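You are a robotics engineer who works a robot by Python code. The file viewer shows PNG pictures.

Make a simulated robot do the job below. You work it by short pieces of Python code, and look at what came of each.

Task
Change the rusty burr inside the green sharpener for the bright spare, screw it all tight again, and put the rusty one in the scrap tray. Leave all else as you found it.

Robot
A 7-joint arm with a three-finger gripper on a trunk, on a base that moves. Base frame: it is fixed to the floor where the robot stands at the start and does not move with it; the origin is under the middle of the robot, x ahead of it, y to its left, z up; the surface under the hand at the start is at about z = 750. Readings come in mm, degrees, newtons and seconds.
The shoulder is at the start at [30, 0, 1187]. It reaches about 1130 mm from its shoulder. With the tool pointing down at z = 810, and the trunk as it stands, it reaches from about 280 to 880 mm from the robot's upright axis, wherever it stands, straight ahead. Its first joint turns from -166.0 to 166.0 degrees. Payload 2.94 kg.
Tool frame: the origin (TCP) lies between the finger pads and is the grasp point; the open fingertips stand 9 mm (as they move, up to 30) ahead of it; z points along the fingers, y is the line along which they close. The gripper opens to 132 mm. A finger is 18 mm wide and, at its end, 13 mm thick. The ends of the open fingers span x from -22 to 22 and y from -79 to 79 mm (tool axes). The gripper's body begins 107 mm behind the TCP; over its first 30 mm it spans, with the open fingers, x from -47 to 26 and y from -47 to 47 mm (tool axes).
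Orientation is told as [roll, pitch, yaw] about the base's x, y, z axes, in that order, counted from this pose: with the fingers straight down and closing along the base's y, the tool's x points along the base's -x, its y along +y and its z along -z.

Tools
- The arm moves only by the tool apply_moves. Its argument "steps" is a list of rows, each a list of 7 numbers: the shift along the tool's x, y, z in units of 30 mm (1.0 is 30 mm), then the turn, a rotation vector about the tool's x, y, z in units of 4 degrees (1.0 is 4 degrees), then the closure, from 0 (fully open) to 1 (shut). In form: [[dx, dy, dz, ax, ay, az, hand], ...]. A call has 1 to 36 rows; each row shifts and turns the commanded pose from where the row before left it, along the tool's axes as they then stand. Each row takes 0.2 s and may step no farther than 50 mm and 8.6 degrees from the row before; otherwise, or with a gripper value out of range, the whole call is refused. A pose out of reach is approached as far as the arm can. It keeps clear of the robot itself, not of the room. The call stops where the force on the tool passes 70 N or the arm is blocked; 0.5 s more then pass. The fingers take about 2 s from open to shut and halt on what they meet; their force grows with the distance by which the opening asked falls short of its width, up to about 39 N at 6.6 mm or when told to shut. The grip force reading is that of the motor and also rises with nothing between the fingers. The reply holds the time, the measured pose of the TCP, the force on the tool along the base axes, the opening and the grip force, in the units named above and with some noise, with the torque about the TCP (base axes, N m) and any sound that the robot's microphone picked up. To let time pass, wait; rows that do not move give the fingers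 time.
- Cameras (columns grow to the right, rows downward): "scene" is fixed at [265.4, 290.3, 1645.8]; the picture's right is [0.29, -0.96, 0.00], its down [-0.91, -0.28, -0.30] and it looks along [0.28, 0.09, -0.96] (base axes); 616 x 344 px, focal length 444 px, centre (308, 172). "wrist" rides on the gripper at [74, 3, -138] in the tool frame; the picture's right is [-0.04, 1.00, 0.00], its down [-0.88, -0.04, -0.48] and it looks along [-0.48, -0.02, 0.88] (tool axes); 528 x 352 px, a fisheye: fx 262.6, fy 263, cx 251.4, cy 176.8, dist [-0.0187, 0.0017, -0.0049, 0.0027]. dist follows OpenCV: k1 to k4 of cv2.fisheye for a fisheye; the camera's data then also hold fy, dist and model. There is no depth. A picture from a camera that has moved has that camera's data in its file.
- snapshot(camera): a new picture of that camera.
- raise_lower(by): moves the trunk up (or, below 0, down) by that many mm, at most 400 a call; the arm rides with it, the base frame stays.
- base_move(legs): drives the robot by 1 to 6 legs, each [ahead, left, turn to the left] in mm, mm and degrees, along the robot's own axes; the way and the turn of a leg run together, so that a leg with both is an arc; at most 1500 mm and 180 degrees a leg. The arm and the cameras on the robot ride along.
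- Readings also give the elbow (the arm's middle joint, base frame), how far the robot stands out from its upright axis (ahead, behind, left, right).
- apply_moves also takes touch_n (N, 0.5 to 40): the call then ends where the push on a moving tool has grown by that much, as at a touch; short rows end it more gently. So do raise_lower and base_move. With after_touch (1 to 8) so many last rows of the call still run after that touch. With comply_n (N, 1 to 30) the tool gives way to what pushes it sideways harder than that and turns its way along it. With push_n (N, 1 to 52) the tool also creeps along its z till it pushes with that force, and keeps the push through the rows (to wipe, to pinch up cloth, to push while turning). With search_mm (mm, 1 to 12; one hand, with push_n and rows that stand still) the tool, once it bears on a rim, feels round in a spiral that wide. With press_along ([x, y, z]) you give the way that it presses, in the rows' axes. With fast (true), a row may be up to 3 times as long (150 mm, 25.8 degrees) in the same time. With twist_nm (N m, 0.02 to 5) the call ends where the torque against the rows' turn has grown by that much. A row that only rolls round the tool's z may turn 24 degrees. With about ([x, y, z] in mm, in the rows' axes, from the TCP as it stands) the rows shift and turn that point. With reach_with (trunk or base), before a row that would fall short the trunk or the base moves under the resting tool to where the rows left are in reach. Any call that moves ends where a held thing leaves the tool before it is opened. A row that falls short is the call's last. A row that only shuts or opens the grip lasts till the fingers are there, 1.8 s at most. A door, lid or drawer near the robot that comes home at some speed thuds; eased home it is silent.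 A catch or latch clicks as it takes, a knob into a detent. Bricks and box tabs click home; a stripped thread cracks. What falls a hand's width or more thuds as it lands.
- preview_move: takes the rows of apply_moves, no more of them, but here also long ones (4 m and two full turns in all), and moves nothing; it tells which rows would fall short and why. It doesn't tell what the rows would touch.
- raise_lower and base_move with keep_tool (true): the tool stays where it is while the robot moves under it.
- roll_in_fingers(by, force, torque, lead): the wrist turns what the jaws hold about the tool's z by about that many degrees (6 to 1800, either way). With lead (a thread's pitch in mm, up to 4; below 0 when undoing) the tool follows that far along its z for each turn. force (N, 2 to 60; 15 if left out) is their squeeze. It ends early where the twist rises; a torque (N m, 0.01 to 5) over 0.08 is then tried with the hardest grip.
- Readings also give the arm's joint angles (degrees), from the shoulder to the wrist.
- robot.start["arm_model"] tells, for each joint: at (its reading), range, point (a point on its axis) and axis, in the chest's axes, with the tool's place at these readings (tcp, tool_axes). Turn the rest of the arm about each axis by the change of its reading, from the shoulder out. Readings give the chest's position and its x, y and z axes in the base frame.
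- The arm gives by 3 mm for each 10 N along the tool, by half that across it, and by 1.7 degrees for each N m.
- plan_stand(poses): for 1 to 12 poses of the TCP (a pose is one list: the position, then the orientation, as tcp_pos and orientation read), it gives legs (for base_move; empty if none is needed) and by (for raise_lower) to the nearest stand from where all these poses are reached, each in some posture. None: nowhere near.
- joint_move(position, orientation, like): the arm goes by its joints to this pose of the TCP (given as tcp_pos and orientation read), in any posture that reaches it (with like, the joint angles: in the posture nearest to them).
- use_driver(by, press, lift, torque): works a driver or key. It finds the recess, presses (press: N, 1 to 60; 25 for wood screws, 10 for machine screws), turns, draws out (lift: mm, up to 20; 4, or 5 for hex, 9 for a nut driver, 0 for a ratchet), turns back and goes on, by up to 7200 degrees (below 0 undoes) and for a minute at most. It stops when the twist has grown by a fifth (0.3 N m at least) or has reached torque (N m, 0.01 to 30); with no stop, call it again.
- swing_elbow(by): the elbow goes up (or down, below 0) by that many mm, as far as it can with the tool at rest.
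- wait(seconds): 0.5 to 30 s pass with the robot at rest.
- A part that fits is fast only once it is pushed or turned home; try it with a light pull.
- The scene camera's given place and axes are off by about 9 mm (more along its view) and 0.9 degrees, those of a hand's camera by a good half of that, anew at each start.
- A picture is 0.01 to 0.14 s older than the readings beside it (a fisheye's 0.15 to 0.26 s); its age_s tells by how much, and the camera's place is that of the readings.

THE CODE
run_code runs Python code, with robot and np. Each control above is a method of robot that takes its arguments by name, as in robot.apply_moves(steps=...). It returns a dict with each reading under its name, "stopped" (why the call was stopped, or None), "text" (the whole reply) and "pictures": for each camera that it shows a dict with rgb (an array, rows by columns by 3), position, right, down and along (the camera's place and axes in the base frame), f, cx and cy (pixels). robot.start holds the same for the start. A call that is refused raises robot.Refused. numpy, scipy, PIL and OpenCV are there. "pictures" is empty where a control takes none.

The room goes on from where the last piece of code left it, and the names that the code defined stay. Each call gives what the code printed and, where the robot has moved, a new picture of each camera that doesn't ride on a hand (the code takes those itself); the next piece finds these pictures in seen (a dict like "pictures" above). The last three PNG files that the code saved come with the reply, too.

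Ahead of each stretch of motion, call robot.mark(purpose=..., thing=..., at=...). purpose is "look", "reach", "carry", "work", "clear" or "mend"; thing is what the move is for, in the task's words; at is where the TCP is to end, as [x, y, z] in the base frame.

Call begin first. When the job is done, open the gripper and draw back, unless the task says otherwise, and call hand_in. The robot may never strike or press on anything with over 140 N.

Request:
begin()

```text
The code runs in /workdir/runs/start0.
time: 0.0
tcp_pos: [448.7, 263.5, 982.5]
orientation: [-0.1, 0.2, 0.0]
contact_force: [-0.4, 0.0, -0.7]
ft_torque: [0.0, 0.02, 0.0]
gripper_width: 132.0
grip_force: 0.0
joint angles: [-32.1, 13.1, 22.2, 108.9, 0.0, 35.6, 32.1]
elbow: [210.7, 111.1, 1565.2]
trunk travel left (down, up): [-251.0, 289.0]
robot x, y, heading: [-3.0, -2.3, 0.1]
stands out: [515.0, 270.0, 352.0, 270.0]
chest position: [5.1, 3.8, 1186.5]
chest axes: [[1.0, 0.0, -0.0037], [0.0, 1.0, -0.003], [0.0037, 0.003, 1.0]]
at 0 s; pictures: scene
```

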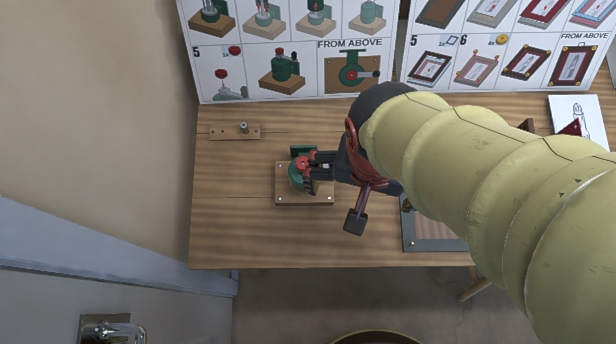

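```python
from PIL import Image
import json
print({k:v for k,v in robot.start.items() if k not in('pictures',)})
s=robot.snapshot(camera='scene'); w=robot.snapshot(camera='wrist')
def save(p,name,scale=2,box=None):
    im=Image.fromarray(p['rgb'])
    if box: im=im.crop(box)
    im=im.resize((int(im.width*scale),int(im.height*scale)),Image.LANCZOS); im.save(name)
S0=s['pictures']['scene'];W0=w['pictures']['wrist']
save(S0,'s.png',3); save(W0,'w.png',3)
print({k:v for k,v in W0.items() if k!='rgb'});print({k:v for k,v in S0.items() if k!='rgb'})
```

```text
{'stopped': None, 'text': 'time: 0.0\ntcp_pos: [448.7, 263.5, 982.5]\norientation: [-0.1, 0.2, 0.0]\ncontact_force: [-0.4, 0.0, -0.7]\nft_torque: [0.0, 0.02, 0.0]\ngripper_width: 132.0\ngrip_force: 0.0\njoint angles: [-32.1, 13.1, 22.2, 108.9, 0.0, 35.6, 32.1]\nelbow: [210.7, 111.1, 1565.2]\ntrunk travel left (down, up): [-251.0, 289.0]\nrobot x, y, heading: [-3.0, -2.3, 0.1]\nstands out: [515.0, 270.0, 352.0, 270.0]\nchest position: [5.1, 3.8, 1186.5]\nchest axes: [[1.0, 0.0, -0.0037], [0.0, 1.0, -0.003], [0.0037, 0.003, 1.0]]', 'time': 0.0, 'tcp_pos': [448.7, 263.5, 982.5], 'orientation': [-0.1, 0.2, 0.0], 'contact_force': [-0.4, 0.0, -0.7], 'ft_torque': [0.0, 0.02, 0.0], 'gripper_width': 132.0, 'grip_force': 0.0, 'joint angles': [-32.1, 13.1, 22.2, 108.9, 0.0, 35.6, 32.1], 'elbow': [210.7, 111.1, 1565.2], 'trunk travel left (down, up)': [-251.0, 289.0], 'robot x, y, heading': [-3.0, -2.3, 0.1], 'stands out': [515.0, 270.0, 352.0, 270.0], 'chest position': [5.1, 3.8, 1186.5], 'chest axes': [[1.0, 0.0, -0.0037], [0.0, 1.0, -0.003], [0.0037, 0.003, 1.0]], 'arm_model': {'at': [-32.11, 13.1, 22.21, 108.9, 0.02, 35.6, 32.09], 'range': [[-164.0, 164.0], [-84.0, 118.0], [-26.0, 95.0], [2.0, 147.0], [-164.0, 164.0], [-115.0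, 115.0], [-172.0, 172.0]], 'point': [[26.3, -3.0, -176.8], [25.6, -3.5, 1.2], [67.8, 22.8, 219.2], [205.4, 109.0, 378.4], [299.7, 168.3, 296.1], [439.6, 256.2, 69.2], [440.0, 256.6, -0.8]], 'axis': [[0.0037, 0.003, -1.0], [-0.5316, 0.847, 0.0006], [-0.5316, 0.847, 0.0006], [-0.5316, 0.847, 0.0006], [0.4983, 0.3133, -0.8084], [-0.5313, 0.8472, 0.0008], [0.0064, 0.0049, -1.0]], 'slides': [False, False, False, False, False, False, False], 'tcp': [441.3, 257.5, -198.8], 'tool_axes': [[-1.0, -0.0001, -0.0064], [-0.0001, 1.0, 0.0049], [0.0064, 0.0049, -1.0]]}}
{'position': array([ 373.2,  268.3, 1118.4]), 'right': array([ 4.320e-02,  9.991e-01, -2.000e-04]), 'down': array([ 0.8796, -0.038 ,  0.4741]), 'along': array([ 0.4736, -0.0207, -0.8804]), 'f': 262.6, 'cx': 251.4, 'cy': 176.8, 'fy': 263.0, 'dist': array([-0.0187,  0.0017, -0.0049,  0.0027]), 'model': 'fisheye', 'age_s': 0.207}
{'position': array([ 265.4,  290.3, 1645.8]), 'right': array([ 0.2928, -0.9562,  0.    ]), 'down': array([-0.9134, -0.2798, -0.2956]), 'along': array([ 0.2826,  0.0866, -0.9553]), 'f': 444.1, 'cx': 308.0, 'cy': 172.0, 'age_s': 0.121}
at 0 s; pictures: s.png, w.png
```

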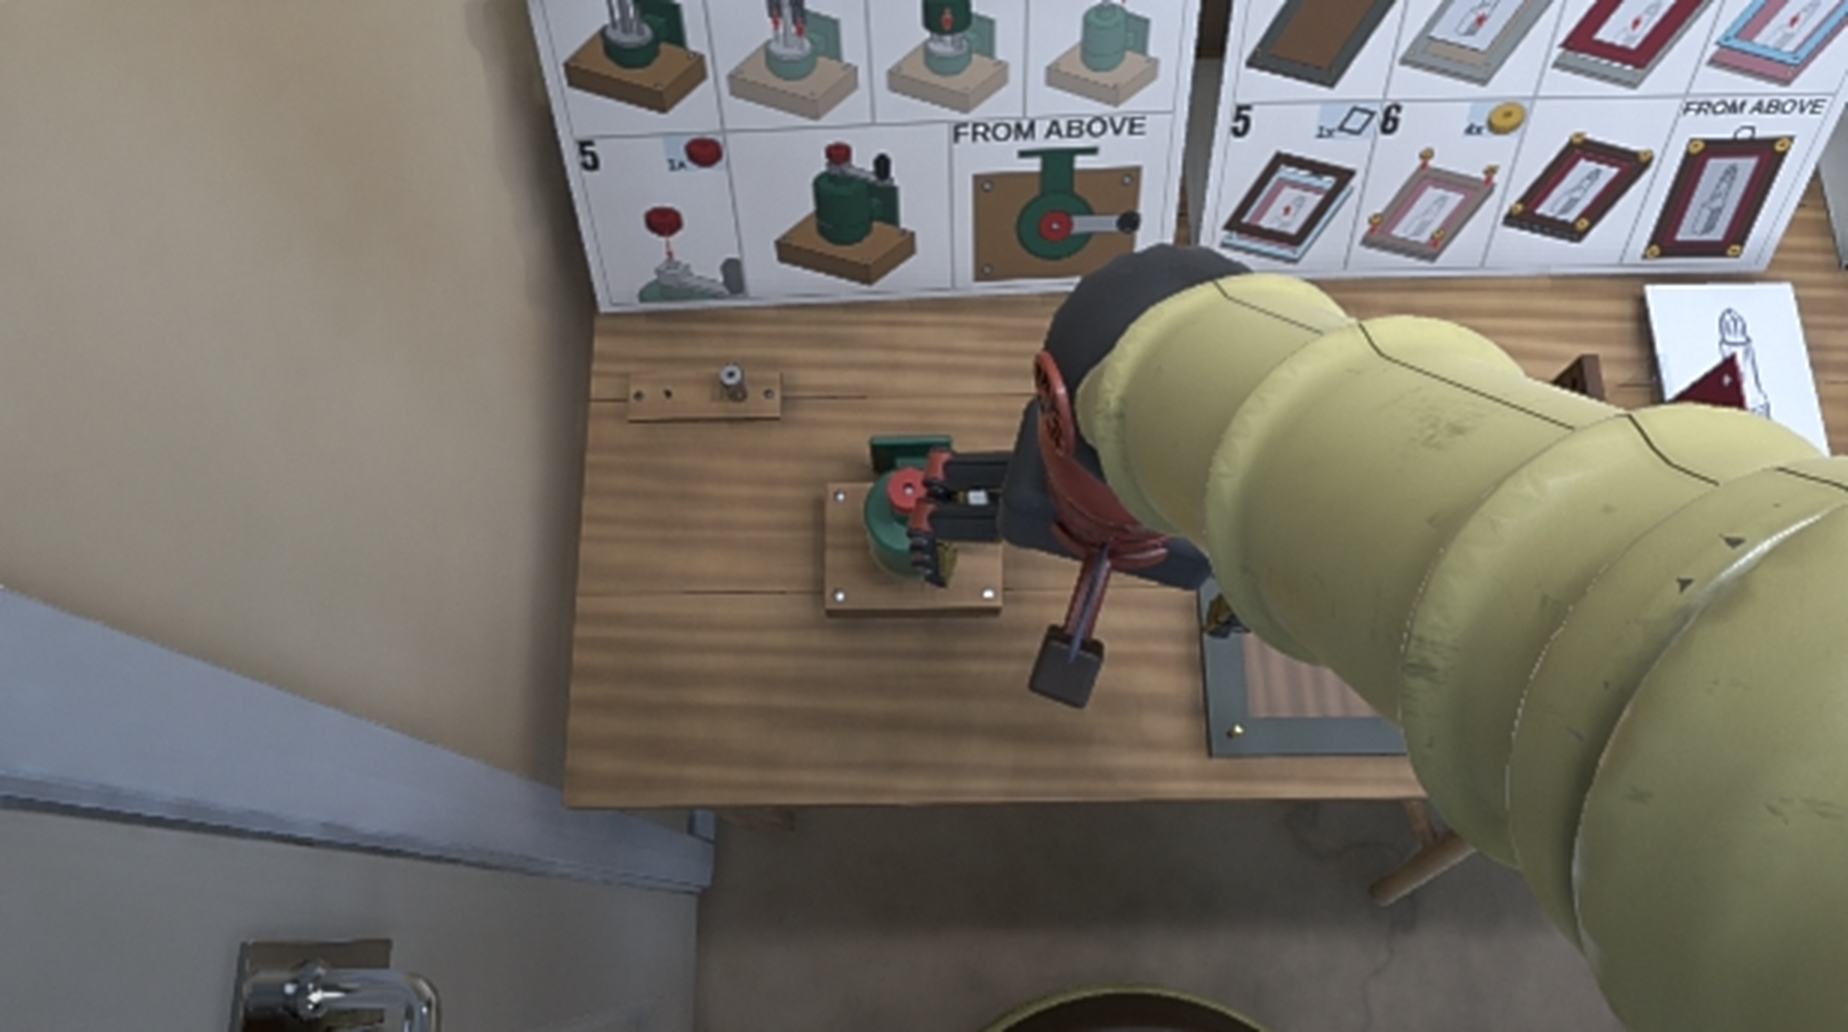

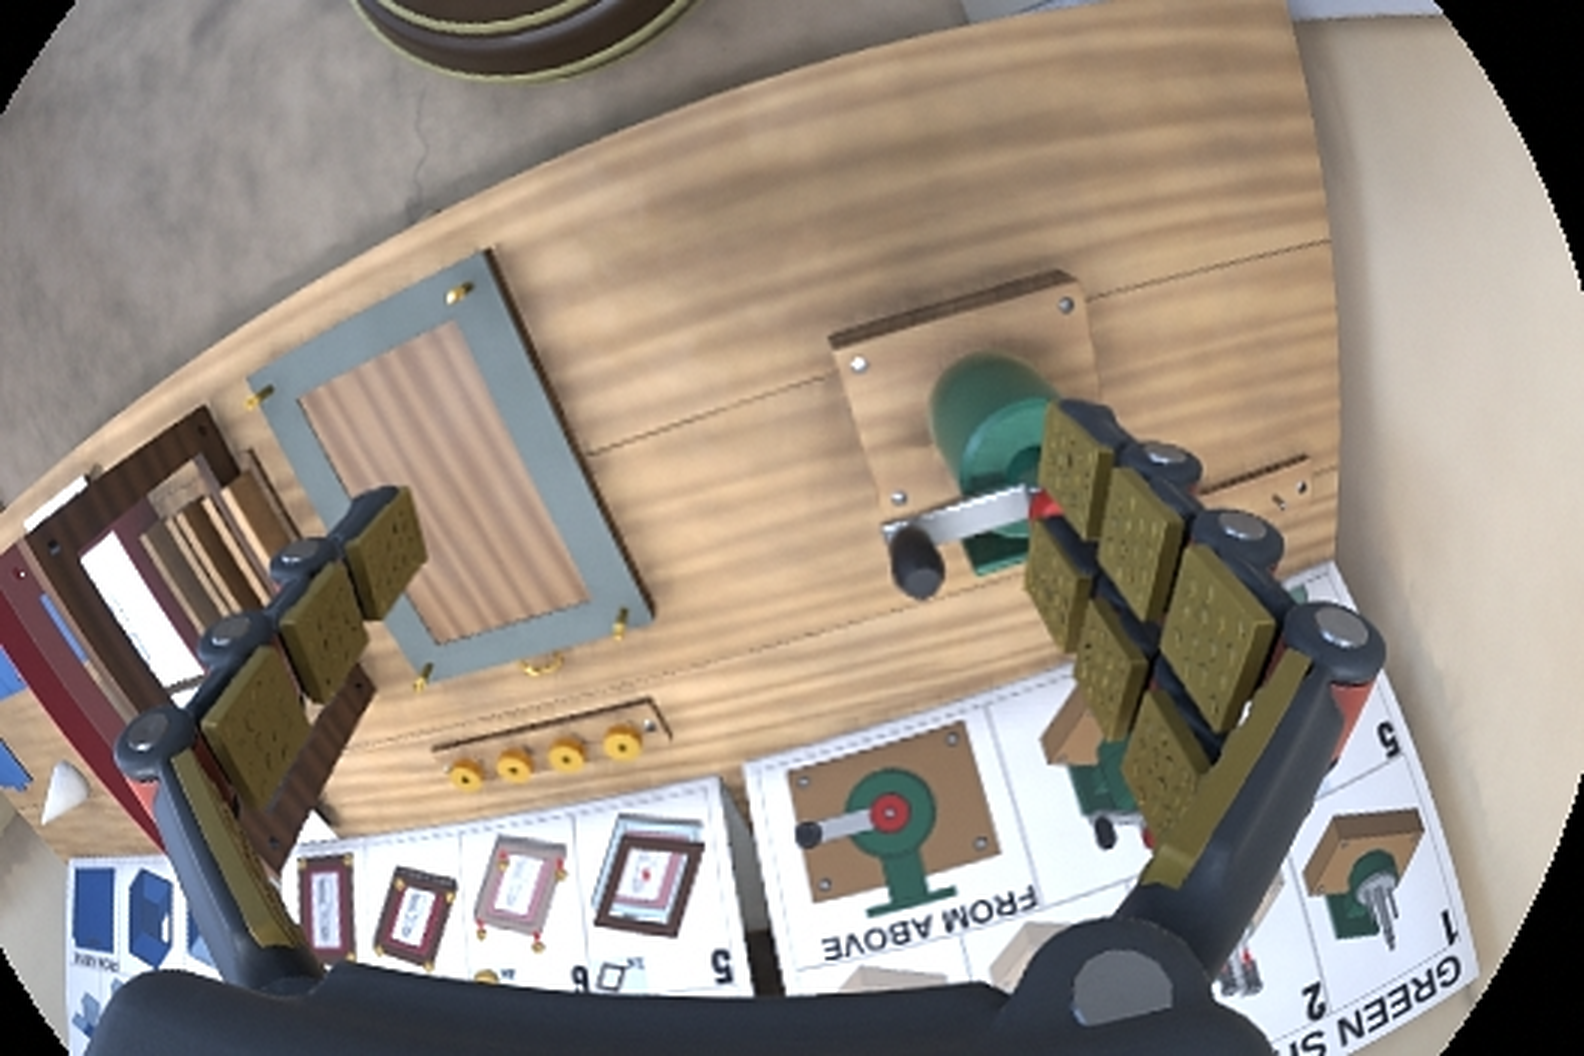

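```python
def avg(cam,n=6):
    ps=[robot.snapshot(camera=cam)['pictures'][cam] for i in range(n)]
    p=dict(ps[-1]); p['rgb']=np.clip(np.mean([q['rgb'].astype(float) for q in ps],0)+.5,0,255).astype(np.uint8); 
    for k in ('position','right','down','along'): p[k]=np.mean([q[k] for q in ps],0)
    return p
S0=avg('scene');W0=avg('wrist')
save(S0,'a.png',7,(170,0,410,110)); save(S0,'b.png',9,(195,105,355,215))
im=Image.fromarray(W0['rgb']).crop((230,170,528,352)).rotate(180).resize((298*5,182*5),Image.LANCZOS); im.save('c.png')
```

```text
at 0 s; pictures: a.png, b.png, c.png
```

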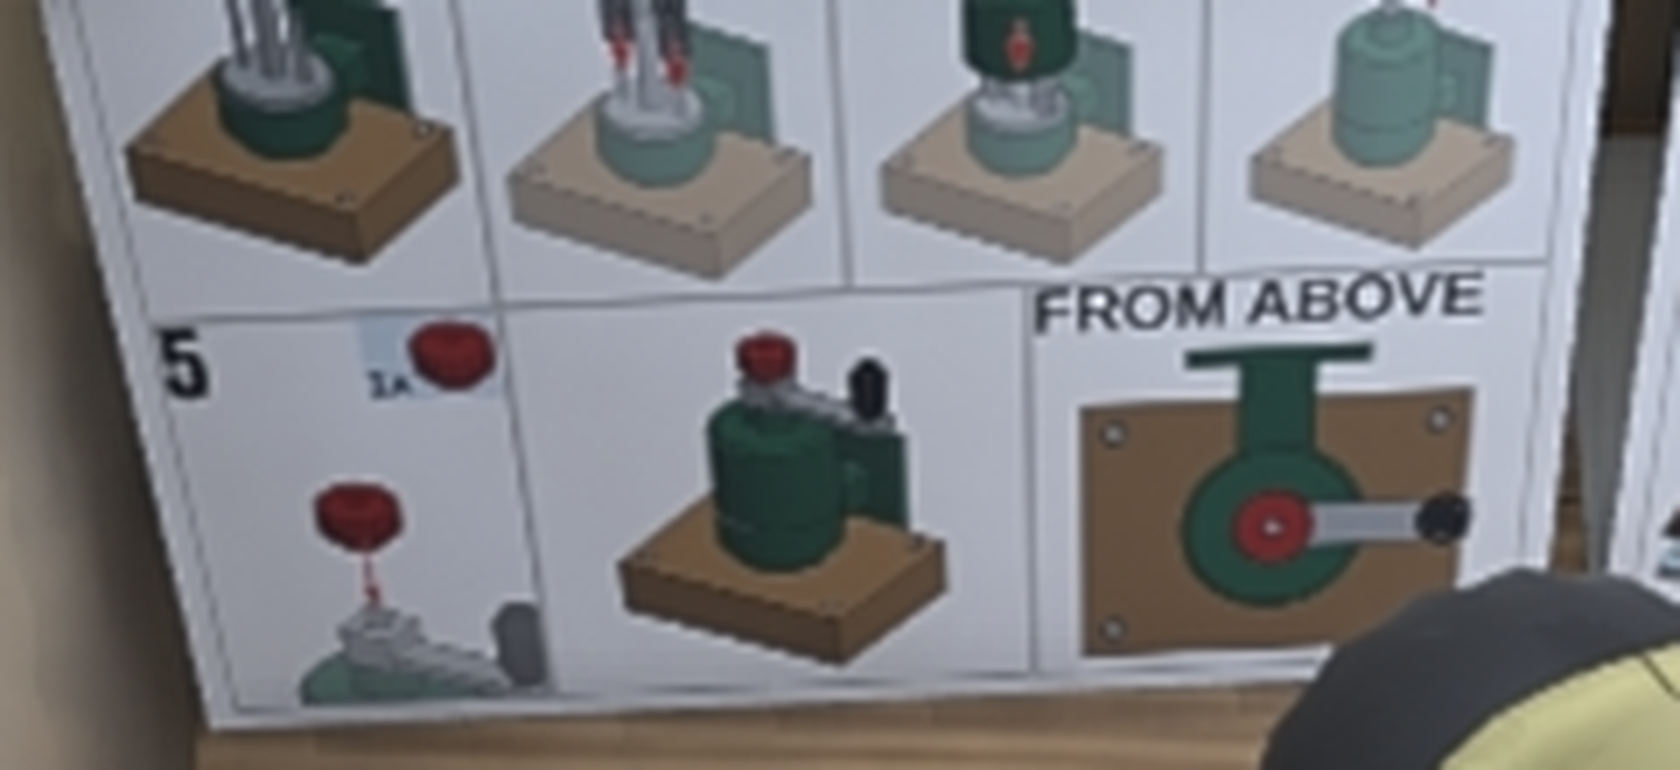

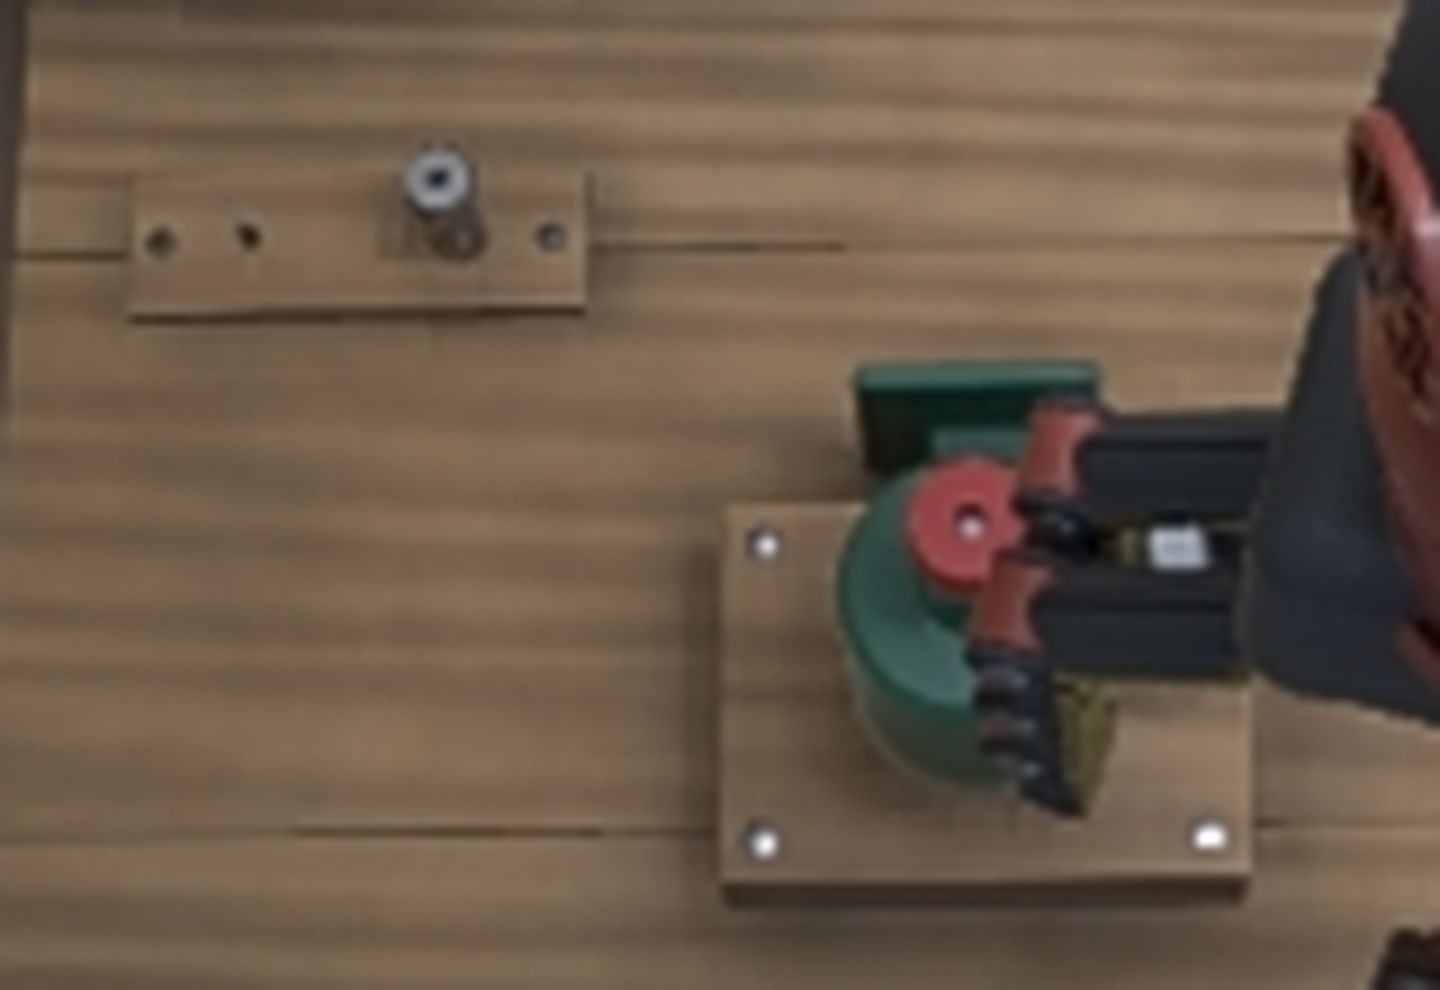

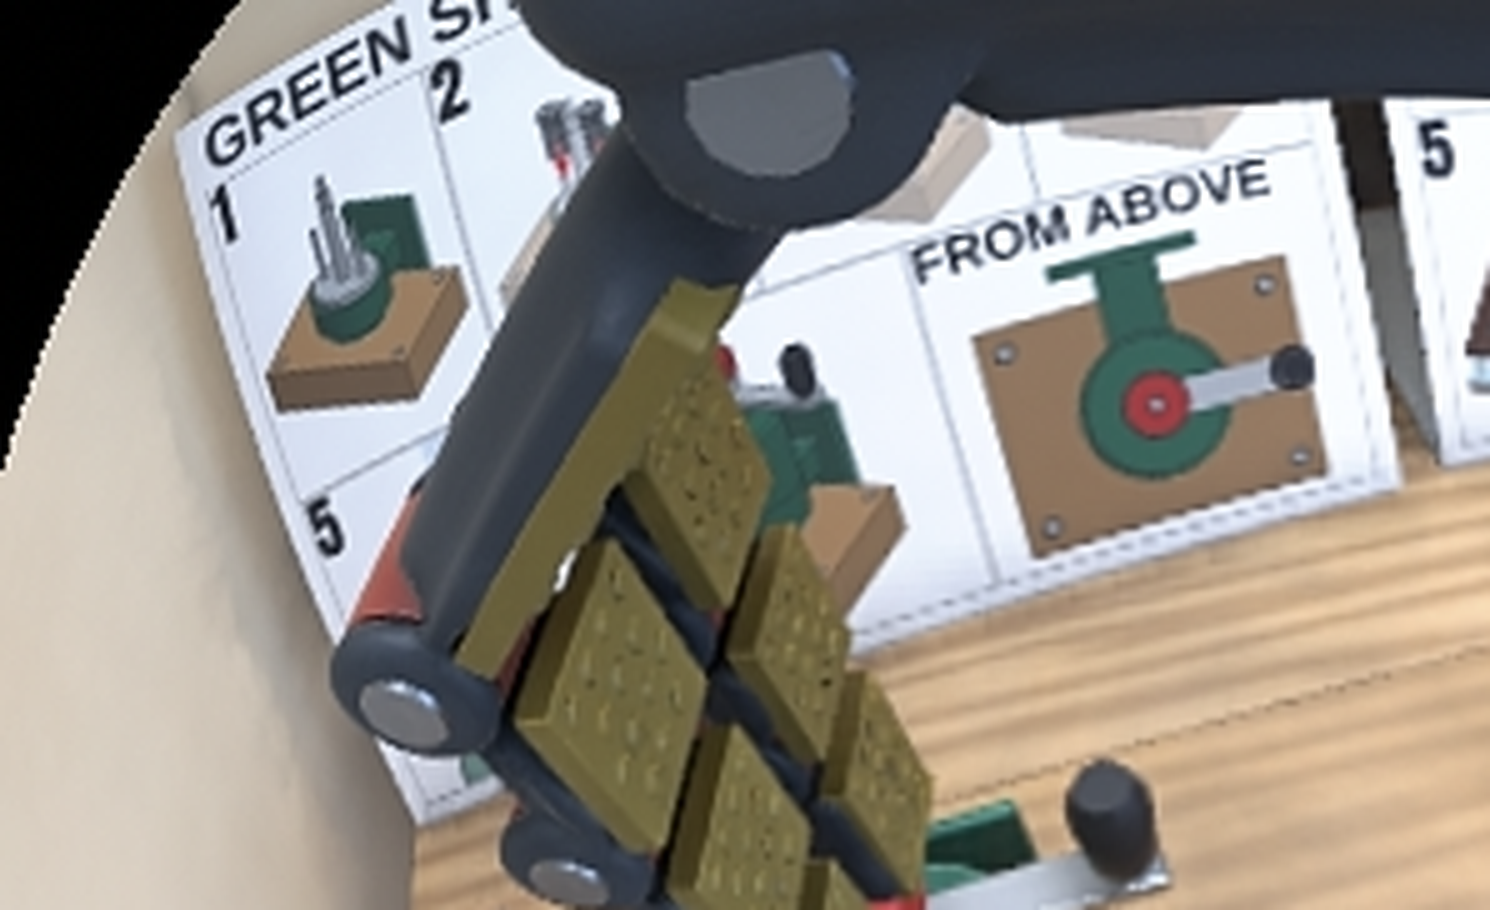

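```python
import cv2
from scipy.spatial.transform import Rotation as Rot
def axes(p):
    M=np.array([p['right'],p['down'],p['along']],float); U,_,V=np.linalg.svd(M); return U@V
def ray(p,u,v):
    if p.get('model')=='fisheye':
        x=(u-p['cx'])/p['f']; y=(v-p['cy'])/p['fy']; td=np.hypot(x,y); k=p['dist']; t=td
        for i in range(20): t=td/(1+k[0]*t**2+k[1]*t**4+k[2]*t**6+k[3]*t**8)
        d=np.array([x/max(td,1e-9)*np.sin(t),y/max(td,1e-9)*np.sin(t),np.cos(t)])
    else: d=np.array([(u-p['cx'])/p['f'],(v-p['cy'])/p['f'],1.])
    d=axes(p).T@d; return d/np.linalg.norm(d)
def onz(p,u,v,z):
    d=ray(p,u,v); o=np.array(p['position']); return o+d*(z-o[2])/d[2]
def proj(p,P):
    P=np.asarray(P,float); c=(P-np.array(p['position']))@axes(p).T
    if p.get('model')=='fisheye':
        r=np.hypot(c[...,0],c[...,1])+1e-12; t=np.arctan2(r,c[...,2]); k=p['dist']
        td=t*(1+k[0]*t**2+k[1]*t**4+k[2]*t**6+k[3]*t**8)
        return np.stack([p['cx']+p['f']*td*c[...,0]/r,p['cy']+p['fy']*td*c[...,1]/r],-1)
    return np.stack([p['cx']+p['f']*c[...,0]/c[...,2],p['cy']+p['f']*c[...,1]/c[...,2]],-1)
def tri(obs):
    A=np.zeros((3,3));b=np.zeros(3)
    for p,u,v in obs:
        d=ray(p,u,v);M=np.eye(3)-np.outer(d,d);A+=M;b+=M@np.array(p['position'])
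    X=np.linalg.solve(A,b); return X,[np.round(proj(p,X)-[u,v],1) for p,u,v in obs]
def ortho(p,z,x0,x1,y0,y1,res=1.0):
    xs=np.arange(x1,x0,-res);ys=np.arange(y1,y0,-res)
    X,Y=np.meshgrid(xs,ys,indexing='ij');uv=proj(p,np.stack([X,Y,np.full_like(X,z)],-1)).astype(np.float32)
    return cv2.remap(p['rgb'],uv[...,0],uv[...,1],cv2.INTER_CUBIC)
np.set_printoptions(precision=2,suppress=True)
print('screw FR',tri([(S0,195+1210/9-.5,105+836/9-.5),(W0,858/3-.5,363/3-.5)]))
print('screw FL',tri([(S0,195+763/9-.5,105+843/9-.5),(W0,1066/3-.5,304/3-.5)]))
print('pegboard screw L',tri([(S0,195+160/9-.5,105+241/9-.5),(W0,1302/3-.5,487/3-.5)]))
for z in (750,800,850,880): print(z,onz(S0,195+970/9-.5,105+522/9-.5,z),onz(S0,195+437/9-.5,105+179/9-.5,z))
for uv in [(189,268),(199,104),(470,266),(400,92),(590,90),(610,85)]: print(uv,onz(S0,*uv,750))
Image.fromarray(ortho(W0,750,100,1100,-700,700,1.)).save('a.png')
Image.fromarray(ortho(S0,750,100,1100,-700,700,1.)).save('b.png')
im=Image.fromarray(W0['rgb']).crop((0,120,150,352)).rotate(180).resize((150*5,232*5),Image.LANCZOS); im.save('c.png')
```

```text
screw FR (array([495.69, 316.39, 712.47]), [array([-1.3,  1.6]), array([-0.9,  2.5])])
screw FL (array([448.06, 407.6 , 779.24]), [array([-0.6,  2. ]), array([0.1, 3. ])])
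pegboard screw L (array([554.31, 596.31, 754.79]), [array([-0.6,  0.8]), array([-0.3,  1.1])])
750 [547.07 389.3  750.  ] [592.96 538.97 750.  ]
800 [531.35 383.78 800.  ] [574.67 525.09 800.  ]
850 [515.63 378.25 850.  ] [556.39 511.21 850.  ]
880 [506.19 374.93 880.  ] [545.42 502.88 880.  ]
(189, 268) [271.29 538.43 750.  ]
(199, 104) [610.52 648.69 750.  ]
(470, 266) [437.99   7.42 750.  ]
(400, 92) [769.71 229.62 750.  ]
(590, 90) [ 899.14 -176.05  750.  ]
(610, 85) [ 924.92 -217.62  750.  ]
at 0 s; pictures: a.png, b.png, c.png
```

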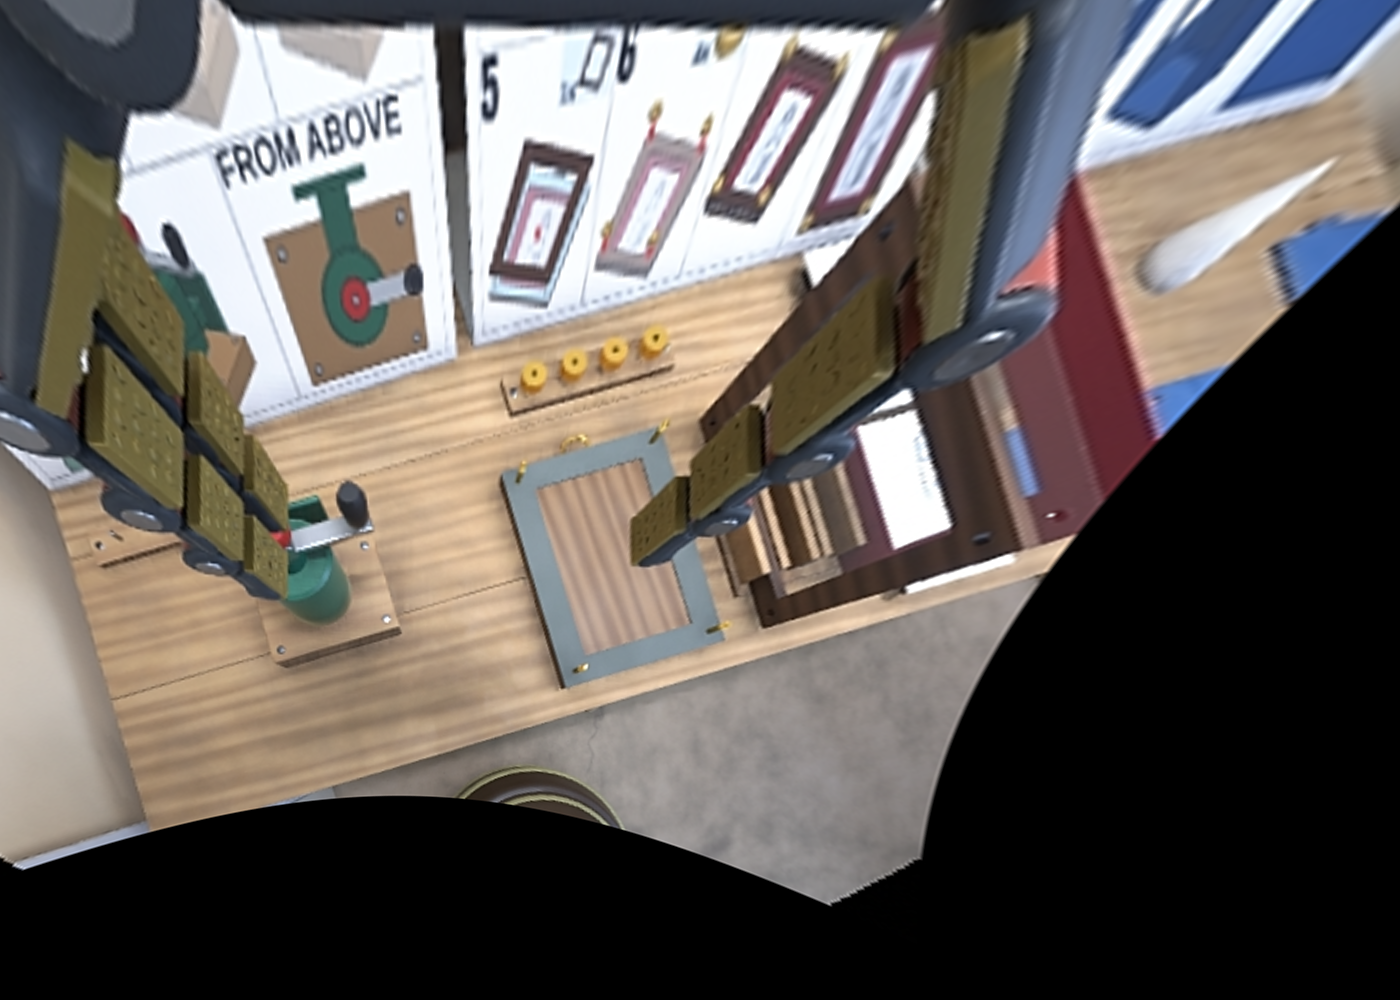

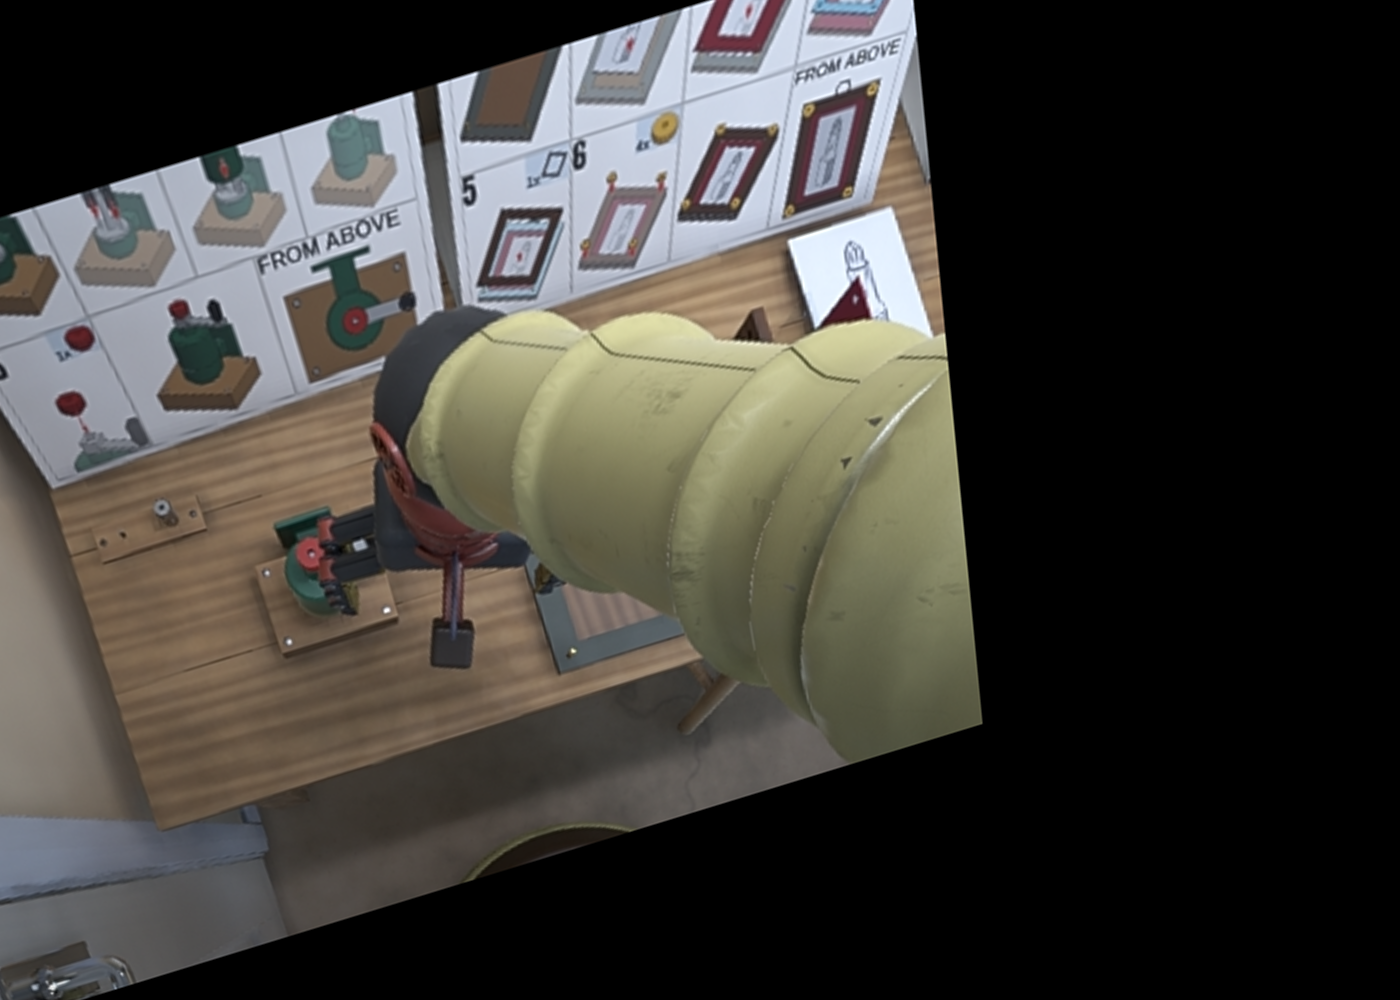

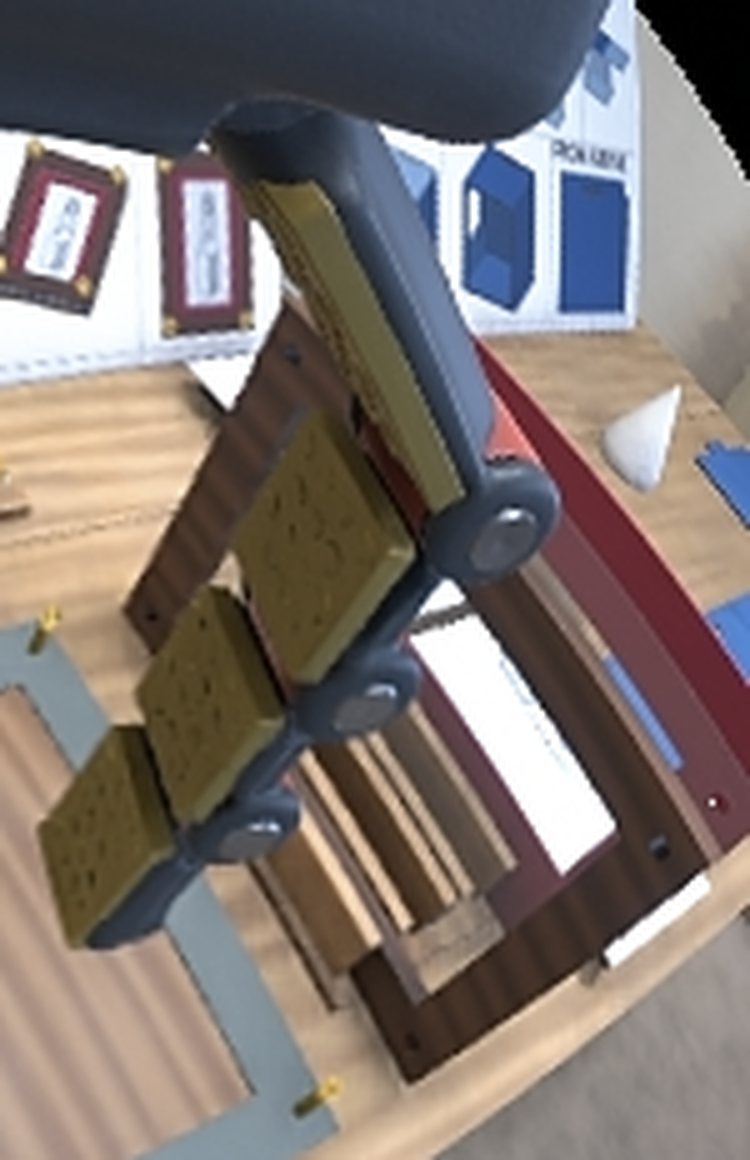

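```python
R0=np.diag([-1.,1,-1])
def Rm(o): return Rot.from_euler('xyz',o,degrees=True).as_matrix()@R0
last=robot.start; LOG=[]
def show(r):
    global last; last=r; LOG.append({k:v for k,v in r.items() if k!='pictures'})
    skip=('elbow','trunk','robot x','stands','chest')
    print(' | '.join(l for l in r['text'].split('\n') if not l.startswith(skip)), '| STOP:',r['stopped'])
    return r
cl=lambda w: float(np.clip(1-w/132.,0,1))
G={'g':0.0}
def rows_from(poses,p0,Rr,gs):
    rows=[];p=np.array(p0,float);R=Rr
    for (q,Q),g in zip(poses,gs):
        d=R.T@(q-p)/30; a=np.degrees(Rot.from_matrix(R.T@Q).as_rotvec())/4
        rows.append([*map(float,d),*map(float,a),float(g)]);p=q;R=Q
    return rows
def cur(): return np.array(last['tcp_pos'],float),Rm(last['orientation'])
def line(pos,ori=None,w=None,step=35,astep=7.5,n=None,frm=None,ease=True,hold=0):
    p0,Ra=cur() if frm is None else (np.array(frm[0],float),Rm(frm[1]))
    p1=np.array(pos,float); Rb=Ra if ori is None else Rm(ori)
    rv=Rot.from_matrix(Rb@Ra.T).as_rotvec()
    need=max(np.linalg.norm(p1-p0)/step,np.degrees(np.linalg.norm(rv))/astep)
    if n is None: n=max(1,int(np.ceil(need+(1 if ease and need>1.5 else 0))))
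    wt=np.ones(n)
    if ease and n>2: wt[0]=wt[-1]=.5
    s=np.cumsum(wt)/wt.sum()
    if w is not None: G['g']=cl(w)
    poses=[(p0+(p1-p0)*t,Rot.from_rotvec(rv*t).as_matrix()@Ra) for t in s]
    return rows_from(poses,p0,Ra,[G['g']]*n)+[[0]*6+[G['g']]]*hold
def go(pos,ori=None,w=None,step=35,astep=7.5,n=None,frm=None,hold=0,ease=True,**kw):
    return show(robot.apply_moves(steps=line(pos,ori,w,step,astep,n,frm,ease,hold),**kw))
PICS={}
def wp(name,n=5):
    p=avg('wrist',n); p['tcp']=np.array(last['tcp_pos']);p['ori']=np.array(last['orientation']);p['w']=last['gripper_width'];PICS[name]=p;return p
W0['tcp']=np.array(last['tcp_pos']);W0['ori']=np.array(last['orientation']);PICS['W0']=W0
robot.mark(purpose='reach',thing='red nut of the green sharpener',at=[498,372,915])
go([478,330,982],[0,0,-38],w=75)
W1=wp('W1'); save(W1,'a.png',3)
```

```text
time: 2.6 | tcp_pos: [478.0, 330.2, 982.4] | orientation: [-0.1, -0.1, -37.7] | contact_force: [-0.2, 0.4, 0.2] | ft_torque: [0.0, -0.04, -0.03] | gripper_width: 75.3 | grip_force: 0.1 | joint angles: [-36.3, 19.6, 20.3, 100.0, -0.2, 39.8, 74.1] | joints allow a turn about the tool's z of: [90.0, -240.0] | STOP: None
at 3 s; pictures: scene, a.png
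```

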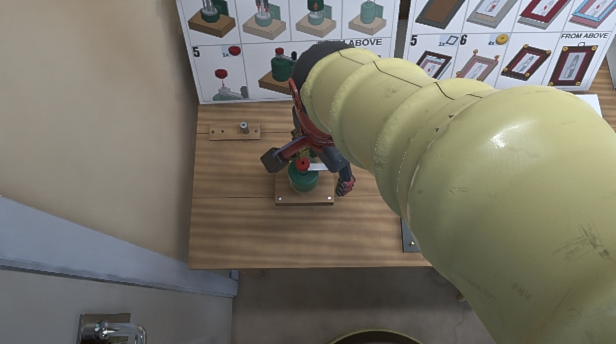

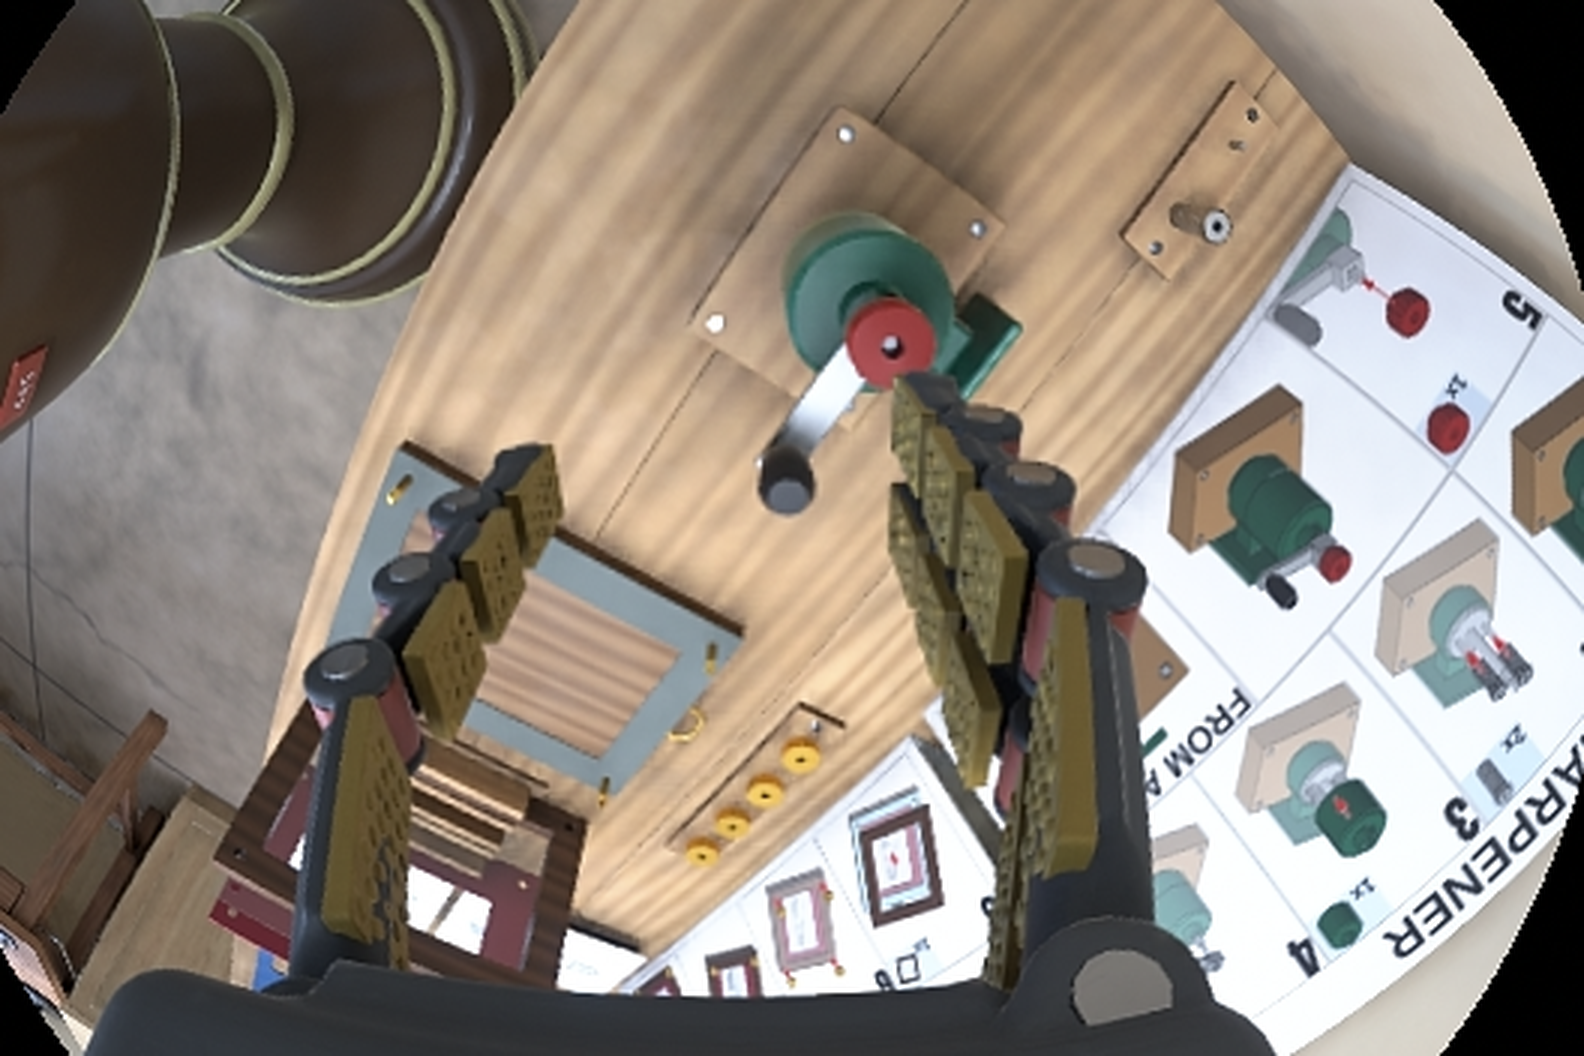

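```python
def virt(p,target,fov=30,size=900,up=(0,0,1),aspect=1.0):
    o=np.array(p['position']);a=np.array(target,float)-o;a/=np.linalg.norm(a)
    r=np.cross(a,up);r/=np.linalg.norm(r);d=np.cross(a,r)
    f=size/2/np.tan(np.radians(fov/2));W=int(size*aspect)
    U,V=np.meshgrid(np.arange(W)-W/2,np.arange(size)-size/2)
    P=o+a*f+U[...,None]*r+V[...,None]*d;uv=proj(p,P).astype(np.float32)
    return cv2.remap(p['rgb'],uv[...,0],uv[...,1],cv2.INTER_CUBIC)
Image.fromarray(virt(W1,W1['position']+ray(W1,455,205),55,1100,aspect=1.4)).save('b.png')
S1=avg('scene')
go([496,371,968],[0,0,-73],w=60)
W2=wp('W2'); save(W2,'a.png',3)
```

```text
time: 4.2 | tcp_pos: [494.9, 369.6, 967.0] | orientation: [0.0, 0.1, -73.5] | contact_force: [0.7, 0.5, 0.5] | ft_torque: [-0.03, 0.01, 0.0] | gripper_width: 60.0 | grip_force: 0.0 | joint angles: [-38.3, 24.8, 19.5, 93.8, 0.1, 41.5, 111.8] | joints allow a turn about the tool's z of: [60.0, -280.0] | STOP: None
at 4 s; pictures: scene, b.png, a.png
```

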